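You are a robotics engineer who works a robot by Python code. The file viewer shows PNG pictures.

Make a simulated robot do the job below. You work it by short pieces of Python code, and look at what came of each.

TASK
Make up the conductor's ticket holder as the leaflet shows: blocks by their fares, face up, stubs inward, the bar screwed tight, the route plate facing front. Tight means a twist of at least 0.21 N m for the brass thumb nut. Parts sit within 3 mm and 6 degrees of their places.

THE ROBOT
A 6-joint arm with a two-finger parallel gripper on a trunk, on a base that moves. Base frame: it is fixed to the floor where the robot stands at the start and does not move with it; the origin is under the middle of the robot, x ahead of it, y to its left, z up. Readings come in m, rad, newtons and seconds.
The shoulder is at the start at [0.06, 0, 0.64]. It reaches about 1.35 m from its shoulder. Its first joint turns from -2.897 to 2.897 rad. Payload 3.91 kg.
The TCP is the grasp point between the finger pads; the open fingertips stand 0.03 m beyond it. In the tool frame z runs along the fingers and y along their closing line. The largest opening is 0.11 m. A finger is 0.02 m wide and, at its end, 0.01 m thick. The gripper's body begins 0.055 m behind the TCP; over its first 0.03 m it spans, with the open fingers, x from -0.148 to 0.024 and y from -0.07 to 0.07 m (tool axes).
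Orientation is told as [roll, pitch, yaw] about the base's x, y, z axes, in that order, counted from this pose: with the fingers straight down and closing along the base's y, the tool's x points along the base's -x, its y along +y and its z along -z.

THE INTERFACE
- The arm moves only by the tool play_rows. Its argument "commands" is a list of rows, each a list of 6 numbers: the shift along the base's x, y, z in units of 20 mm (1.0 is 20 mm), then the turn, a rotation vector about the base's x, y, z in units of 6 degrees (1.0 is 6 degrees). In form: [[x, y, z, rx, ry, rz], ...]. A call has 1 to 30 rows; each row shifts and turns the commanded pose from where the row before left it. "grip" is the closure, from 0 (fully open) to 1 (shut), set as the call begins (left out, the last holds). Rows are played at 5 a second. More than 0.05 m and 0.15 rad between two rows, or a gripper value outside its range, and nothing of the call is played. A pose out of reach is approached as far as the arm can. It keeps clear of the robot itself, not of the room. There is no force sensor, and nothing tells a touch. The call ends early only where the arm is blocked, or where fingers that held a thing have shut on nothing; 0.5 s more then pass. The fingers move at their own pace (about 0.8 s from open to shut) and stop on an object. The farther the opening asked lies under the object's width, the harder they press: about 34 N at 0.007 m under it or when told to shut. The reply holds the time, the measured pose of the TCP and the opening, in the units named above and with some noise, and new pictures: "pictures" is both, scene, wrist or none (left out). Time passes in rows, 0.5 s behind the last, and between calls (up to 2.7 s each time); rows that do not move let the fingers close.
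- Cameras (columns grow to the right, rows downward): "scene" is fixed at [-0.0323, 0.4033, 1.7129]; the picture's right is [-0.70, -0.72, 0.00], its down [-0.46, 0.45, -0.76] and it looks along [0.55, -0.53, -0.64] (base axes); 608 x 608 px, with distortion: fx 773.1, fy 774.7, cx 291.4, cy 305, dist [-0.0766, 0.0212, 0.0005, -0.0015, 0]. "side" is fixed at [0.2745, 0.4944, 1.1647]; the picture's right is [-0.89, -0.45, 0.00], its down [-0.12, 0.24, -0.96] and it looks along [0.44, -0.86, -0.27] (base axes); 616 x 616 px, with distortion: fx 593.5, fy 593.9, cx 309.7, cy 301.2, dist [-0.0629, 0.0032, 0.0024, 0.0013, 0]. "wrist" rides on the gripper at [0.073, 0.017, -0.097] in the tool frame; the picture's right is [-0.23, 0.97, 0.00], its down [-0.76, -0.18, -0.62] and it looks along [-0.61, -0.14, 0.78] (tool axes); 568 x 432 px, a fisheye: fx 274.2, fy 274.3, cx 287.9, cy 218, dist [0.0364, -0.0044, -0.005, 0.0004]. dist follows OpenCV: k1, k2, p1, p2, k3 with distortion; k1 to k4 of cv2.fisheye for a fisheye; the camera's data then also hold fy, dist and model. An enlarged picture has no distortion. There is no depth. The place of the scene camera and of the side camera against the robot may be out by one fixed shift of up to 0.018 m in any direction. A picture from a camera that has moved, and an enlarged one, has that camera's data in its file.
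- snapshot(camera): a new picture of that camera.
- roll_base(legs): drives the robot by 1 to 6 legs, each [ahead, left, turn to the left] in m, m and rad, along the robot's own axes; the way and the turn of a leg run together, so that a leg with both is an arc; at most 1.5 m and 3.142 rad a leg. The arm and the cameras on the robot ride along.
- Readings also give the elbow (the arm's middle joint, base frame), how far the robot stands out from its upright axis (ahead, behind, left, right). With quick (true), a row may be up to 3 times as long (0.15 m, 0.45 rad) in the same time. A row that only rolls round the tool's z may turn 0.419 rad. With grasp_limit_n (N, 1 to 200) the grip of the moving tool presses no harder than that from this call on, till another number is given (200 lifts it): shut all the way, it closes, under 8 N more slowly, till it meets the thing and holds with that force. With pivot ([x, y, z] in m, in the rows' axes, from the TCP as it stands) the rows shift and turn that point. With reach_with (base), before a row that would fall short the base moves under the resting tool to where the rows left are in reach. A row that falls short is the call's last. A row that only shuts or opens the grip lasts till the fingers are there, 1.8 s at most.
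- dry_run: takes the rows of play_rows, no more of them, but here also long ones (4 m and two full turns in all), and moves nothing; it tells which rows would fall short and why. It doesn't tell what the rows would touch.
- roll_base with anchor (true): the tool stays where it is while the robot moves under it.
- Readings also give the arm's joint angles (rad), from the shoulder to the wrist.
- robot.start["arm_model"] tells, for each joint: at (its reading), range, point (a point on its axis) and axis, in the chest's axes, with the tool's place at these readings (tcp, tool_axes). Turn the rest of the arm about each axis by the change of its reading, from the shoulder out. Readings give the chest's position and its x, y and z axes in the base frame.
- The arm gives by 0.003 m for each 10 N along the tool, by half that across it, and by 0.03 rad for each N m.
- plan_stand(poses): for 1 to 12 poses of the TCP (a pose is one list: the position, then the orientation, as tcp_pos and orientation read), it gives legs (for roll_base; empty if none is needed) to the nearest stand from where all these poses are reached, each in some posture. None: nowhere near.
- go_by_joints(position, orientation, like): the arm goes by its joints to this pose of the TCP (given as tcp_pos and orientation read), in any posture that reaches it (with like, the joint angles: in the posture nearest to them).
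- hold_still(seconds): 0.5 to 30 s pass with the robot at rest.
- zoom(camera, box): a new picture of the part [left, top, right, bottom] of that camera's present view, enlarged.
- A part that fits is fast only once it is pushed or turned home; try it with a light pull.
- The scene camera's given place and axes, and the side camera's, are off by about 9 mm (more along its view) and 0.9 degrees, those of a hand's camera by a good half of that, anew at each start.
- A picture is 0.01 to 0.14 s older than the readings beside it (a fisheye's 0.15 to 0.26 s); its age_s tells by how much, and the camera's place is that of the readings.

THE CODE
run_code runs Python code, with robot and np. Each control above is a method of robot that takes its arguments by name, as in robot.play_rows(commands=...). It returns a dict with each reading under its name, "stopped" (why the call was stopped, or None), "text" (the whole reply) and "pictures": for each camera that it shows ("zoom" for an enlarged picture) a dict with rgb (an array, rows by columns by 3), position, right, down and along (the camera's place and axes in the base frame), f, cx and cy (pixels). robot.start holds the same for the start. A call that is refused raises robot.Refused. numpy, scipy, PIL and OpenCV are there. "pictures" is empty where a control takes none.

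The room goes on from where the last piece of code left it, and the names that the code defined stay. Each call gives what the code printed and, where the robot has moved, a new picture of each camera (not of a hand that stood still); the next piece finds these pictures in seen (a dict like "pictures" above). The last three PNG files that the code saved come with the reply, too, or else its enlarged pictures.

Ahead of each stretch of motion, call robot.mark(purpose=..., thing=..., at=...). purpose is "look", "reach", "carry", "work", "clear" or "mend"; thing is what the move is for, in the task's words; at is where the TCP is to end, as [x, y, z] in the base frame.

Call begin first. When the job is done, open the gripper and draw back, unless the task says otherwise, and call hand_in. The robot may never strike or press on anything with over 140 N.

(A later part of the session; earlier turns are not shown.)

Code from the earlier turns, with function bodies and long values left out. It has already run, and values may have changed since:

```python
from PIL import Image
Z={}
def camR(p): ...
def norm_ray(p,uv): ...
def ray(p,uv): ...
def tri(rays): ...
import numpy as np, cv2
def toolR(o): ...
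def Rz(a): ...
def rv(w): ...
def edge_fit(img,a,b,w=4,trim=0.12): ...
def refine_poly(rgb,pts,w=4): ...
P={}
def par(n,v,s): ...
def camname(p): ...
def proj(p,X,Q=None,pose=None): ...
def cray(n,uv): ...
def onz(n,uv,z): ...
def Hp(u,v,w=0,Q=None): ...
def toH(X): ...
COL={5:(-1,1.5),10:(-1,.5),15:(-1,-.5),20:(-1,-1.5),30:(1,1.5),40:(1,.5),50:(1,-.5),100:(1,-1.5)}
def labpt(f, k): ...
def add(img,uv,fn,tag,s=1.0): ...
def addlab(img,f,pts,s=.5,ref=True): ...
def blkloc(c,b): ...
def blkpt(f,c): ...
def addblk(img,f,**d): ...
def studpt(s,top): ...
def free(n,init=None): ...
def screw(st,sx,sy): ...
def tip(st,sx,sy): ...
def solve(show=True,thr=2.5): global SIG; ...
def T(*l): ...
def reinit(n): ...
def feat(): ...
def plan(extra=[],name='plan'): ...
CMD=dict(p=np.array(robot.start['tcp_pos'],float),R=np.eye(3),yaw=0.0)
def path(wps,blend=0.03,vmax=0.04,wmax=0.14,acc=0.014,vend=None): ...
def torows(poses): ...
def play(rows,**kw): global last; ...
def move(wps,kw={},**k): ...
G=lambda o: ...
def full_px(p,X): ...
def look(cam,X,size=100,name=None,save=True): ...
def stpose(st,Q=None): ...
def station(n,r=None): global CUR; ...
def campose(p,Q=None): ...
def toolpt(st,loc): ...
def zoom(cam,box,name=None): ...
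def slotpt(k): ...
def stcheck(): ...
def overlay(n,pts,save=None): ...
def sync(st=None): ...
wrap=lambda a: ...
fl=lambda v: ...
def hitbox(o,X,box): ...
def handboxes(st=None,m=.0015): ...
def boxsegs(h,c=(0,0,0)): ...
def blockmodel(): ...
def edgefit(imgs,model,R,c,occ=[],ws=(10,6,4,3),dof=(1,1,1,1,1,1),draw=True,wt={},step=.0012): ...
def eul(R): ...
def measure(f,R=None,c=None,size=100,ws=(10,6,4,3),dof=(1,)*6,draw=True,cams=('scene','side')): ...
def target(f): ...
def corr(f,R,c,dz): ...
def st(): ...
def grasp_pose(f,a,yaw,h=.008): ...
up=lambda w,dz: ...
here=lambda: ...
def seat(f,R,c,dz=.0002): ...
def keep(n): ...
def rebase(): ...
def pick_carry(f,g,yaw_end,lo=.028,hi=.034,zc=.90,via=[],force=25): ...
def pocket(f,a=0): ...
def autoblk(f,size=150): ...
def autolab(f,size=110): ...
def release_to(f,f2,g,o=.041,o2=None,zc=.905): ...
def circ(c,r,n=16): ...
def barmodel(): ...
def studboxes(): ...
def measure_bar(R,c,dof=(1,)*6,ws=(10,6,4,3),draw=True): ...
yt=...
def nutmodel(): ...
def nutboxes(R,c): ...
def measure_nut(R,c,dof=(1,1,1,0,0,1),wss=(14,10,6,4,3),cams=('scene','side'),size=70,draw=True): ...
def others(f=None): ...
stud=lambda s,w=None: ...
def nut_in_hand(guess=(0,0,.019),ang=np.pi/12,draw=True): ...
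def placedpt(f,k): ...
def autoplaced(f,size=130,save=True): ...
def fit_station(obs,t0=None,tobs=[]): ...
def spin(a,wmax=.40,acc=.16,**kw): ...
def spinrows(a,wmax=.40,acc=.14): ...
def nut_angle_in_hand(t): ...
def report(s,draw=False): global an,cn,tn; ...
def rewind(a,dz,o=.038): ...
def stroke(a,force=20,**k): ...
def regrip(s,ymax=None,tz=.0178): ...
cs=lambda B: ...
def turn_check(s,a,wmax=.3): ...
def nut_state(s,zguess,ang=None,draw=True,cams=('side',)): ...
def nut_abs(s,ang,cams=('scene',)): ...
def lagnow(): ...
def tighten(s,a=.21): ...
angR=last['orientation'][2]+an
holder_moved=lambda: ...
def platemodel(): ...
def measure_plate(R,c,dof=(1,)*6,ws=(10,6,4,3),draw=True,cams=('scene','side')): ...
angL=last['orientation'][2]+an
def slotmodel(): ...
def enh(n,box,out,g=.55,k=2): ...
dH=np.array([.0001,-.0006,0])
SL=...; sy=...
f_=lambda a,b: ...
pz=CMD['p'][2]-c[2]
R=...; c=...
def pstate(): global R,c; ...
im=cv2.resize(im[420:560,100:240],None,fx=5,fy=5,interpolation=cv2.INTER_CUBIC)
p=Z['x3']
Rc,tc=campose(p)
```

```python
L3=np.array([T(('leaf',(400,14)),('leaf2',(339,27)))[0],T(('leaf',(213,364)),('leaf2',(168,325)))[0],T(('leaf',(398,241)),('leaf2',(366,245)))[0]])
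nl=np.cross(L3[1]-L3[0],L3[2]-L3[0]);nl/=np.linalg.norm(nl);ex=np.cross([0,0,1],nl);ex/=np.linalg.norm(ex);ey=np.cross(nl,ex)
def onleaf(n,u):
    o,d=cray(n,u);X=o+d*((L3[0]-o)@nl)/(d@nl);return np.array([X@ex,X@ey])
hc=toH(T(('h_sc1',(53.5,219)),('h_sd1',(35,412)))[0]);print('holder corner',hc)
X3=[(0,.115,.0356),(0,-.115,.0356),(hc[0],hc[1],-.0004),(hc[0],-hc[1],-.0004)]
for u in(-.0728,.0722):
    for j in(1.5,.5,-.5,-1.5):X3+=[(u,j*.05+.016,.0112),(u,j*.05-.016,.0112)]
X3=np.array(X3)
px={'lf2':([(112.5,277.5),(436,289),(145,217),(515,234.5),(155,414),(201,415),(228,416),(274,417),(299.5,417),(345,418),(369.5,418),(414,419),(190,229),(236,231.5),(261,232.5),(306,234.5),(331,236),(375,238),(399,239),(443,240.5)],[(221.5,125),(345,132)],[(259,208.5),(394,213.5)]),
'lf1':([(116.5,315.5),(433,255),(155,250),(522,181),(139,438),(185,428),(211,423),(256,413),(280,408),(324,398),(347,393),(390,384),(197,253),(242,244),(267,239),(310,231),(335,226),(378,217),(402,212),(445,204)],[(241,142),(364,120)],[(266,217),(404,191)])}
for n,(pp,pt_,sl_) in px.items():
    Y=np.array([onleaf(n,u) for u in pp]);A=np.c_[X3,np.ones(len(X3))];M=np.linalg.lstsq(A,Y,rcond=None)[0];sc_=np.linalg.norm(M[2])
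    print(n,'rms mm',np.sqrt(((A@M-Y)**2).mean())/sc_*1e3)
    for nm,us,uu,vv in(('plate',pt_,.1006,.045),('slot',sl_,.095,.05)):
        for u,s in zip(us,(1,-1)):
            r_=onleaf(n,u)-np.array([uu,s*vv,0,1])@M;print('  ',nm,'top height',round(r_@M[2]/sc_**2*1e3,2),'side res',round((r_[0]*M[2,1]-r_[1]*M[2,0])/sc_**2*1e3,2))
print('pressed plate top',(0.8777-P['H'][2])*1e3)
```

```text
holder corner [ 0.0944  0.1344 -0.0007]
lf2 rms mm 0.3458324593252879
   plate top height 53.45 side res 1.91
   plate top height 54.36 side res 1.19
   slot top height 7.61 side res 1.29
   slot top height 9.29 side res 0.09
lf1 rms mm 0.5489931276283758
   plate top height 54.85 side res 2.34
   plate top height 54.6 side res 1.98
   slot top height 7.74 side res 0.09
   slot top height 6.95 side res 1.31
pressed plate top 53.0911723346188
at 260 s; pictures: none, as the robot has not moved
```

```python
robot.mark(purpose='carry',thing='route plate',at=fl(up(here(),-.002)))
play(torows(np.array([up(here(),-.0012),up(here(),-.0021)])));st()
R,c=measure_plate(Rz(sy),np.array([.6943,-.2329,.878]),ws=(6,4,3),draw=False);print(toH(c))
if abs(c[2]-.8779)<.0008:
    w=np.array([.60,-.40,1.05,CMD['yaw']])
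    robot.mark(purpose='clear',thing='route plate',at=fl(w))
    play([[0]*6],grip=0.0)
    move([up(here(),.075),w],blend=.035);st()
    R,c=measure_plate(R,c,ws=(10,6,4,3),draw=False);print('plate',(c-SL)@Rz(sy)*1e3,np.degrees(eul(Rz(sy).T@R)))
    zoom('scene',[210,270,410,470],'x1');zoom('side',[245,280,430,440],'x2');look('wrist',Hp(0,0,.01),260,'x3')
```

```text
t 261.0 rows 2 cmd [ 0.6939 -0.228   0.8864] -1.4135 tcp [0.6932, -0.2315, 0.8877] [-0.001, 0.002, -1.423] open 0.0032 j6 1.072
plate [ 0.6944 -0.2328  0.8778] [ 0.15  0.14 -0.16] [-0.0019  0.0046  0.1524] (475, 0.47, 0.96)
[ 0.1033 -0.0009  0.0532]
t 262.1 rows 1 cmd [ 0.6939 -0.228   0.8864] -1.4135 tcp [0.6929, -0.2313, 0.8875] [-0.002, 0.004, -1.424] open 0.1101 j6 1.07
t 264.7 rows 10 cmd [ 0.6  -0.4   1.05] -1.4135 tcp [0.5998, -0.4044, 1.0505] [-0.002, 0.004, -1.424] open 0.1101 j6 0.78
plate [ 0.6944 -0.2328  0.8775] [-0.04 -0.03 -0.3 ] [0.0048 0.0069 0.1518] (819, 0.49, 0.96)
plate [ 0.4568 -0.4294 45.5583] [ 0.2734  0.3974 -0.029 ]
at 265 s; pictures: scene, wrist, side, x1.png, x2.png, x3.png
```

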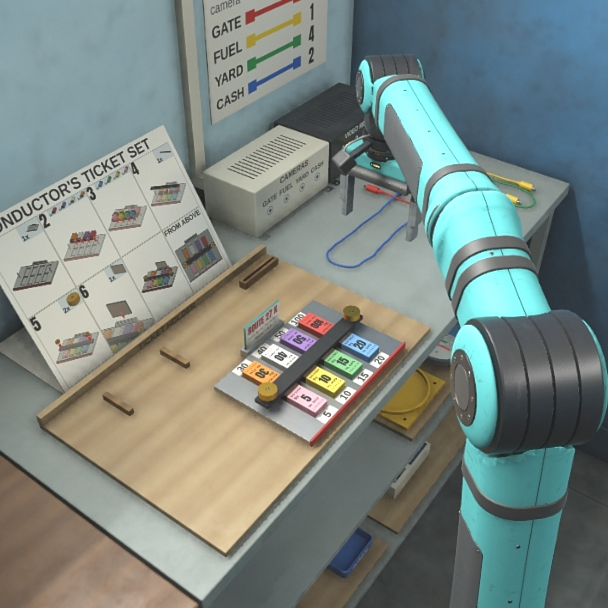

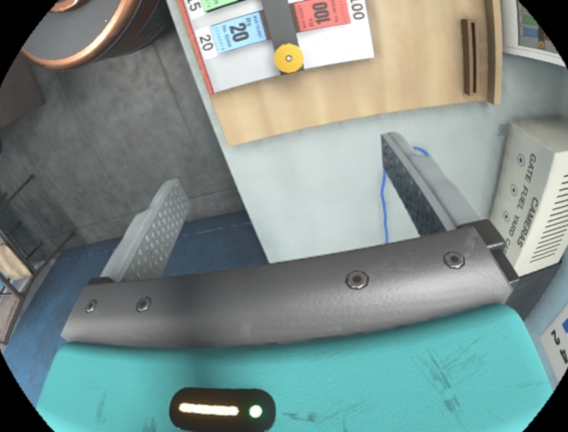

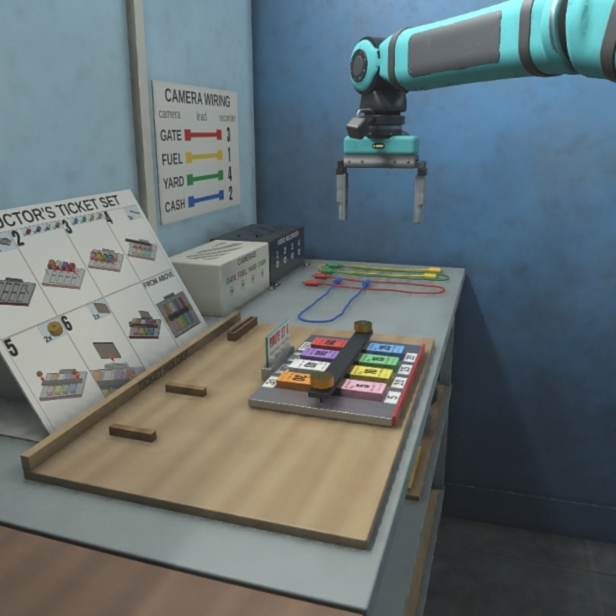

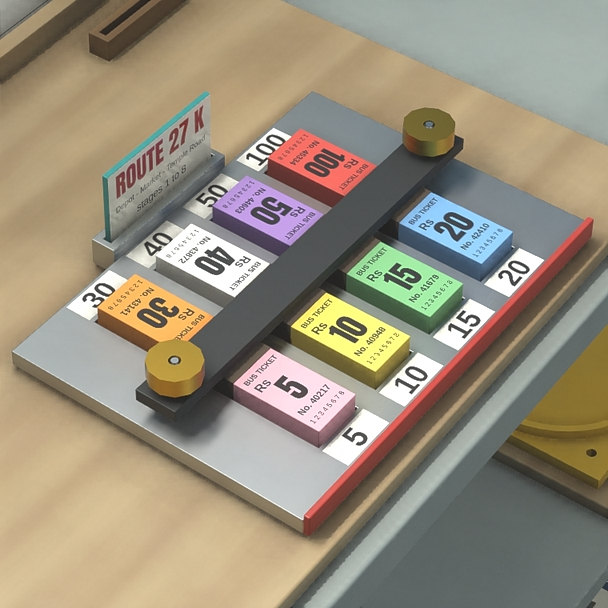

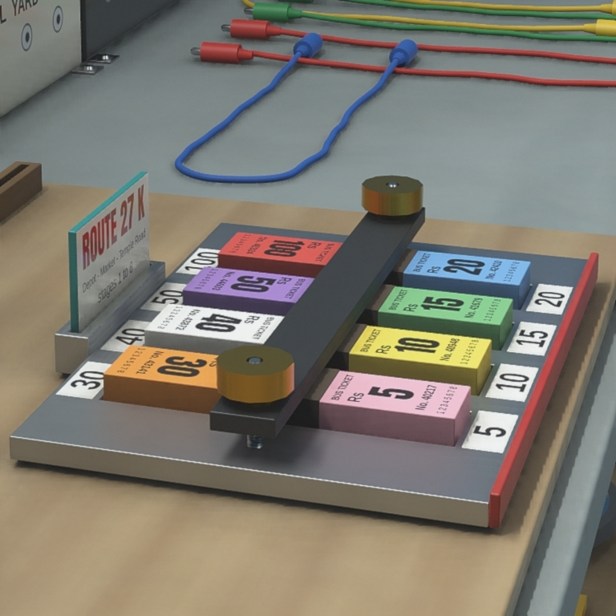

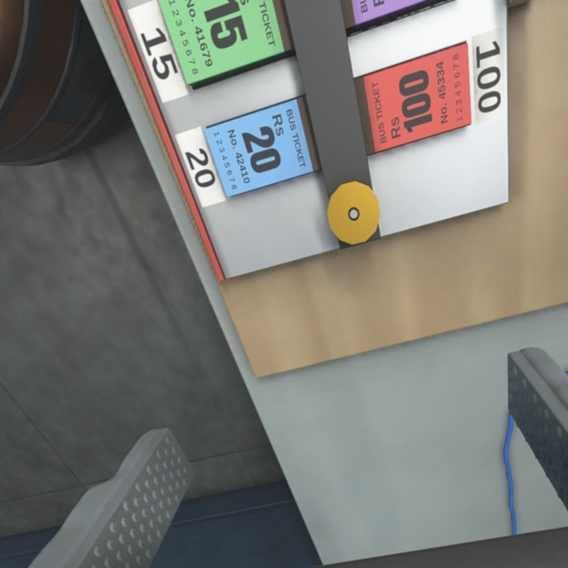

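```python
BAR=(Rz(yt),Hp(0,0,.016))
for f in COL:
    ct,y_=target(f);ct=ct+dH;R_,c_=measure(f,Rz(y_),ct,dof=(1,1,1,0,0,1),ws=(8,5,3),draw=False)
    print('  ->',f,((toH(c_)-toH(ct))*1e3).round(1),round(np.degrees(wrap(eul(R_)[2]-y_)),1))
R_,c_=measure_bar(*BAR,dof=(1,1,1,0,0,1),draw=False);print('  -> bar',(toH(c_-dH)*1e3).round(1),np.degrees(eul(R_)[2]-yt))
for s,a in((1,angL),(-1,angR)):
    R_,c_=measure_nut(Rz(a),stud(s)+dH,draw=False);print('  -> nut',s,((c_-stud(s)-dH)*1e3).round(2),'turned since tightening deg',round(np.degrees(wrap(eul(R_)[2]-a)),1))
zoom('scene',[0,120,440,560],'x1');
```

```text
5 c [ 0.5429 -0.1784  0.8274] moved mm [-0.54  0.93 -0.06] rpy [0.    0.    0.149] q (366, 0.28, 0.91)
  -> 5 [-0.4  1.  -0.1] -0.1
10 c [ 0.5515 -0.2287  0.8273] moved mm [ 0.52  0.12 -0.12] rpy [0.    0.    0.151] q (363, 0.26, 0.93)
  -> 10 [ 0.5  0.  -0.1] -0.0
15 c [ 0.5585 -0.2782  0.8273] moved mm [-0.04  0.05 -0.15] rpy [0.     0.     0.1454] q (362, 0.25, 0.93)
  -> 15 [-0.   0.1 -0.1] -0.3
20 c [ 0.5664 -0.3281  0.8272] moved mm [ 0.29 -0.43 -0.27] rpy [0.     0.     0.1498] q (361, 0.28, 0.95)
  -> 20 [ 0.2 -0.5 -0.3] -0.1
30 c [ 0.6176 -0.1678  0.8272] moved mm [-0.24  0.25 -0.29] rpy [ 0.      0.     -2.9909] q (229, 0.28, 0.97)
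  -> 30 [-0.2  0.3 -0.3] -0.0
40 c [ 0.6255 -0.2171  0.8271] moved mm [ 0.12  0.37 -0.34] rpy [ 0.      0.     -2.9844] q (246, 0.32, 0.98)
  -> 40 [ 0.2  0.4 -0.3] 0.3
50 c [ 0.6329 -0.2665  0.8271] moved mm [-0.02  0.35 -0.36] rpy [ 0.      0.     -2.9893] q (248, 0.26, 0.96)
  -> 50 [ 0.   0.3 -0.4] 0.1
100 c [ 0.6402 -0.317   0.8271] moved mm [-0.19 -0.68 -0.4 ] rpy [ 0.      0.     -2.9944] q (247, 0.27, 0.97)
  -> 100 [-0.3 -0.6 -0.4] -0.2
bar [ 0.5926 -0.2486  0.8399] [ 0.41 -1.24 -0.71] [0.     0.     1.7185] (1952, 0.59, 0.71)
  -> bar [ 0.2 -0.7 15.3] -0.22138484457138638
nut [ 0.5751 -0.1342  0.8602] [ 0.24 -0.08  0.02] [ 0.      0.     -0.2275] (479, 0.44, 0.77)
  -> nut 1 [ 0.24 -0.08  0.02] turned since tightening deg 0.4
nut [ 0.6094 -0.3618  0.8597] [-0.24  0.15 -0.45] [ 0.      0.     -1.7036] (478, 0.27, 0.77)
  -> nut -1 [-0.24  0.15 -0.45] turned since tightening deg -0.1
at 265 s; pictures: x1.png
```

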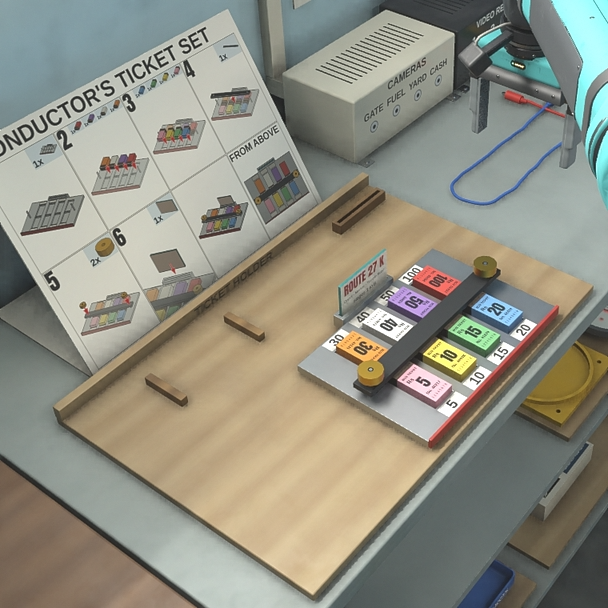

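Request:
hand_in()

```text
Handed in.
```

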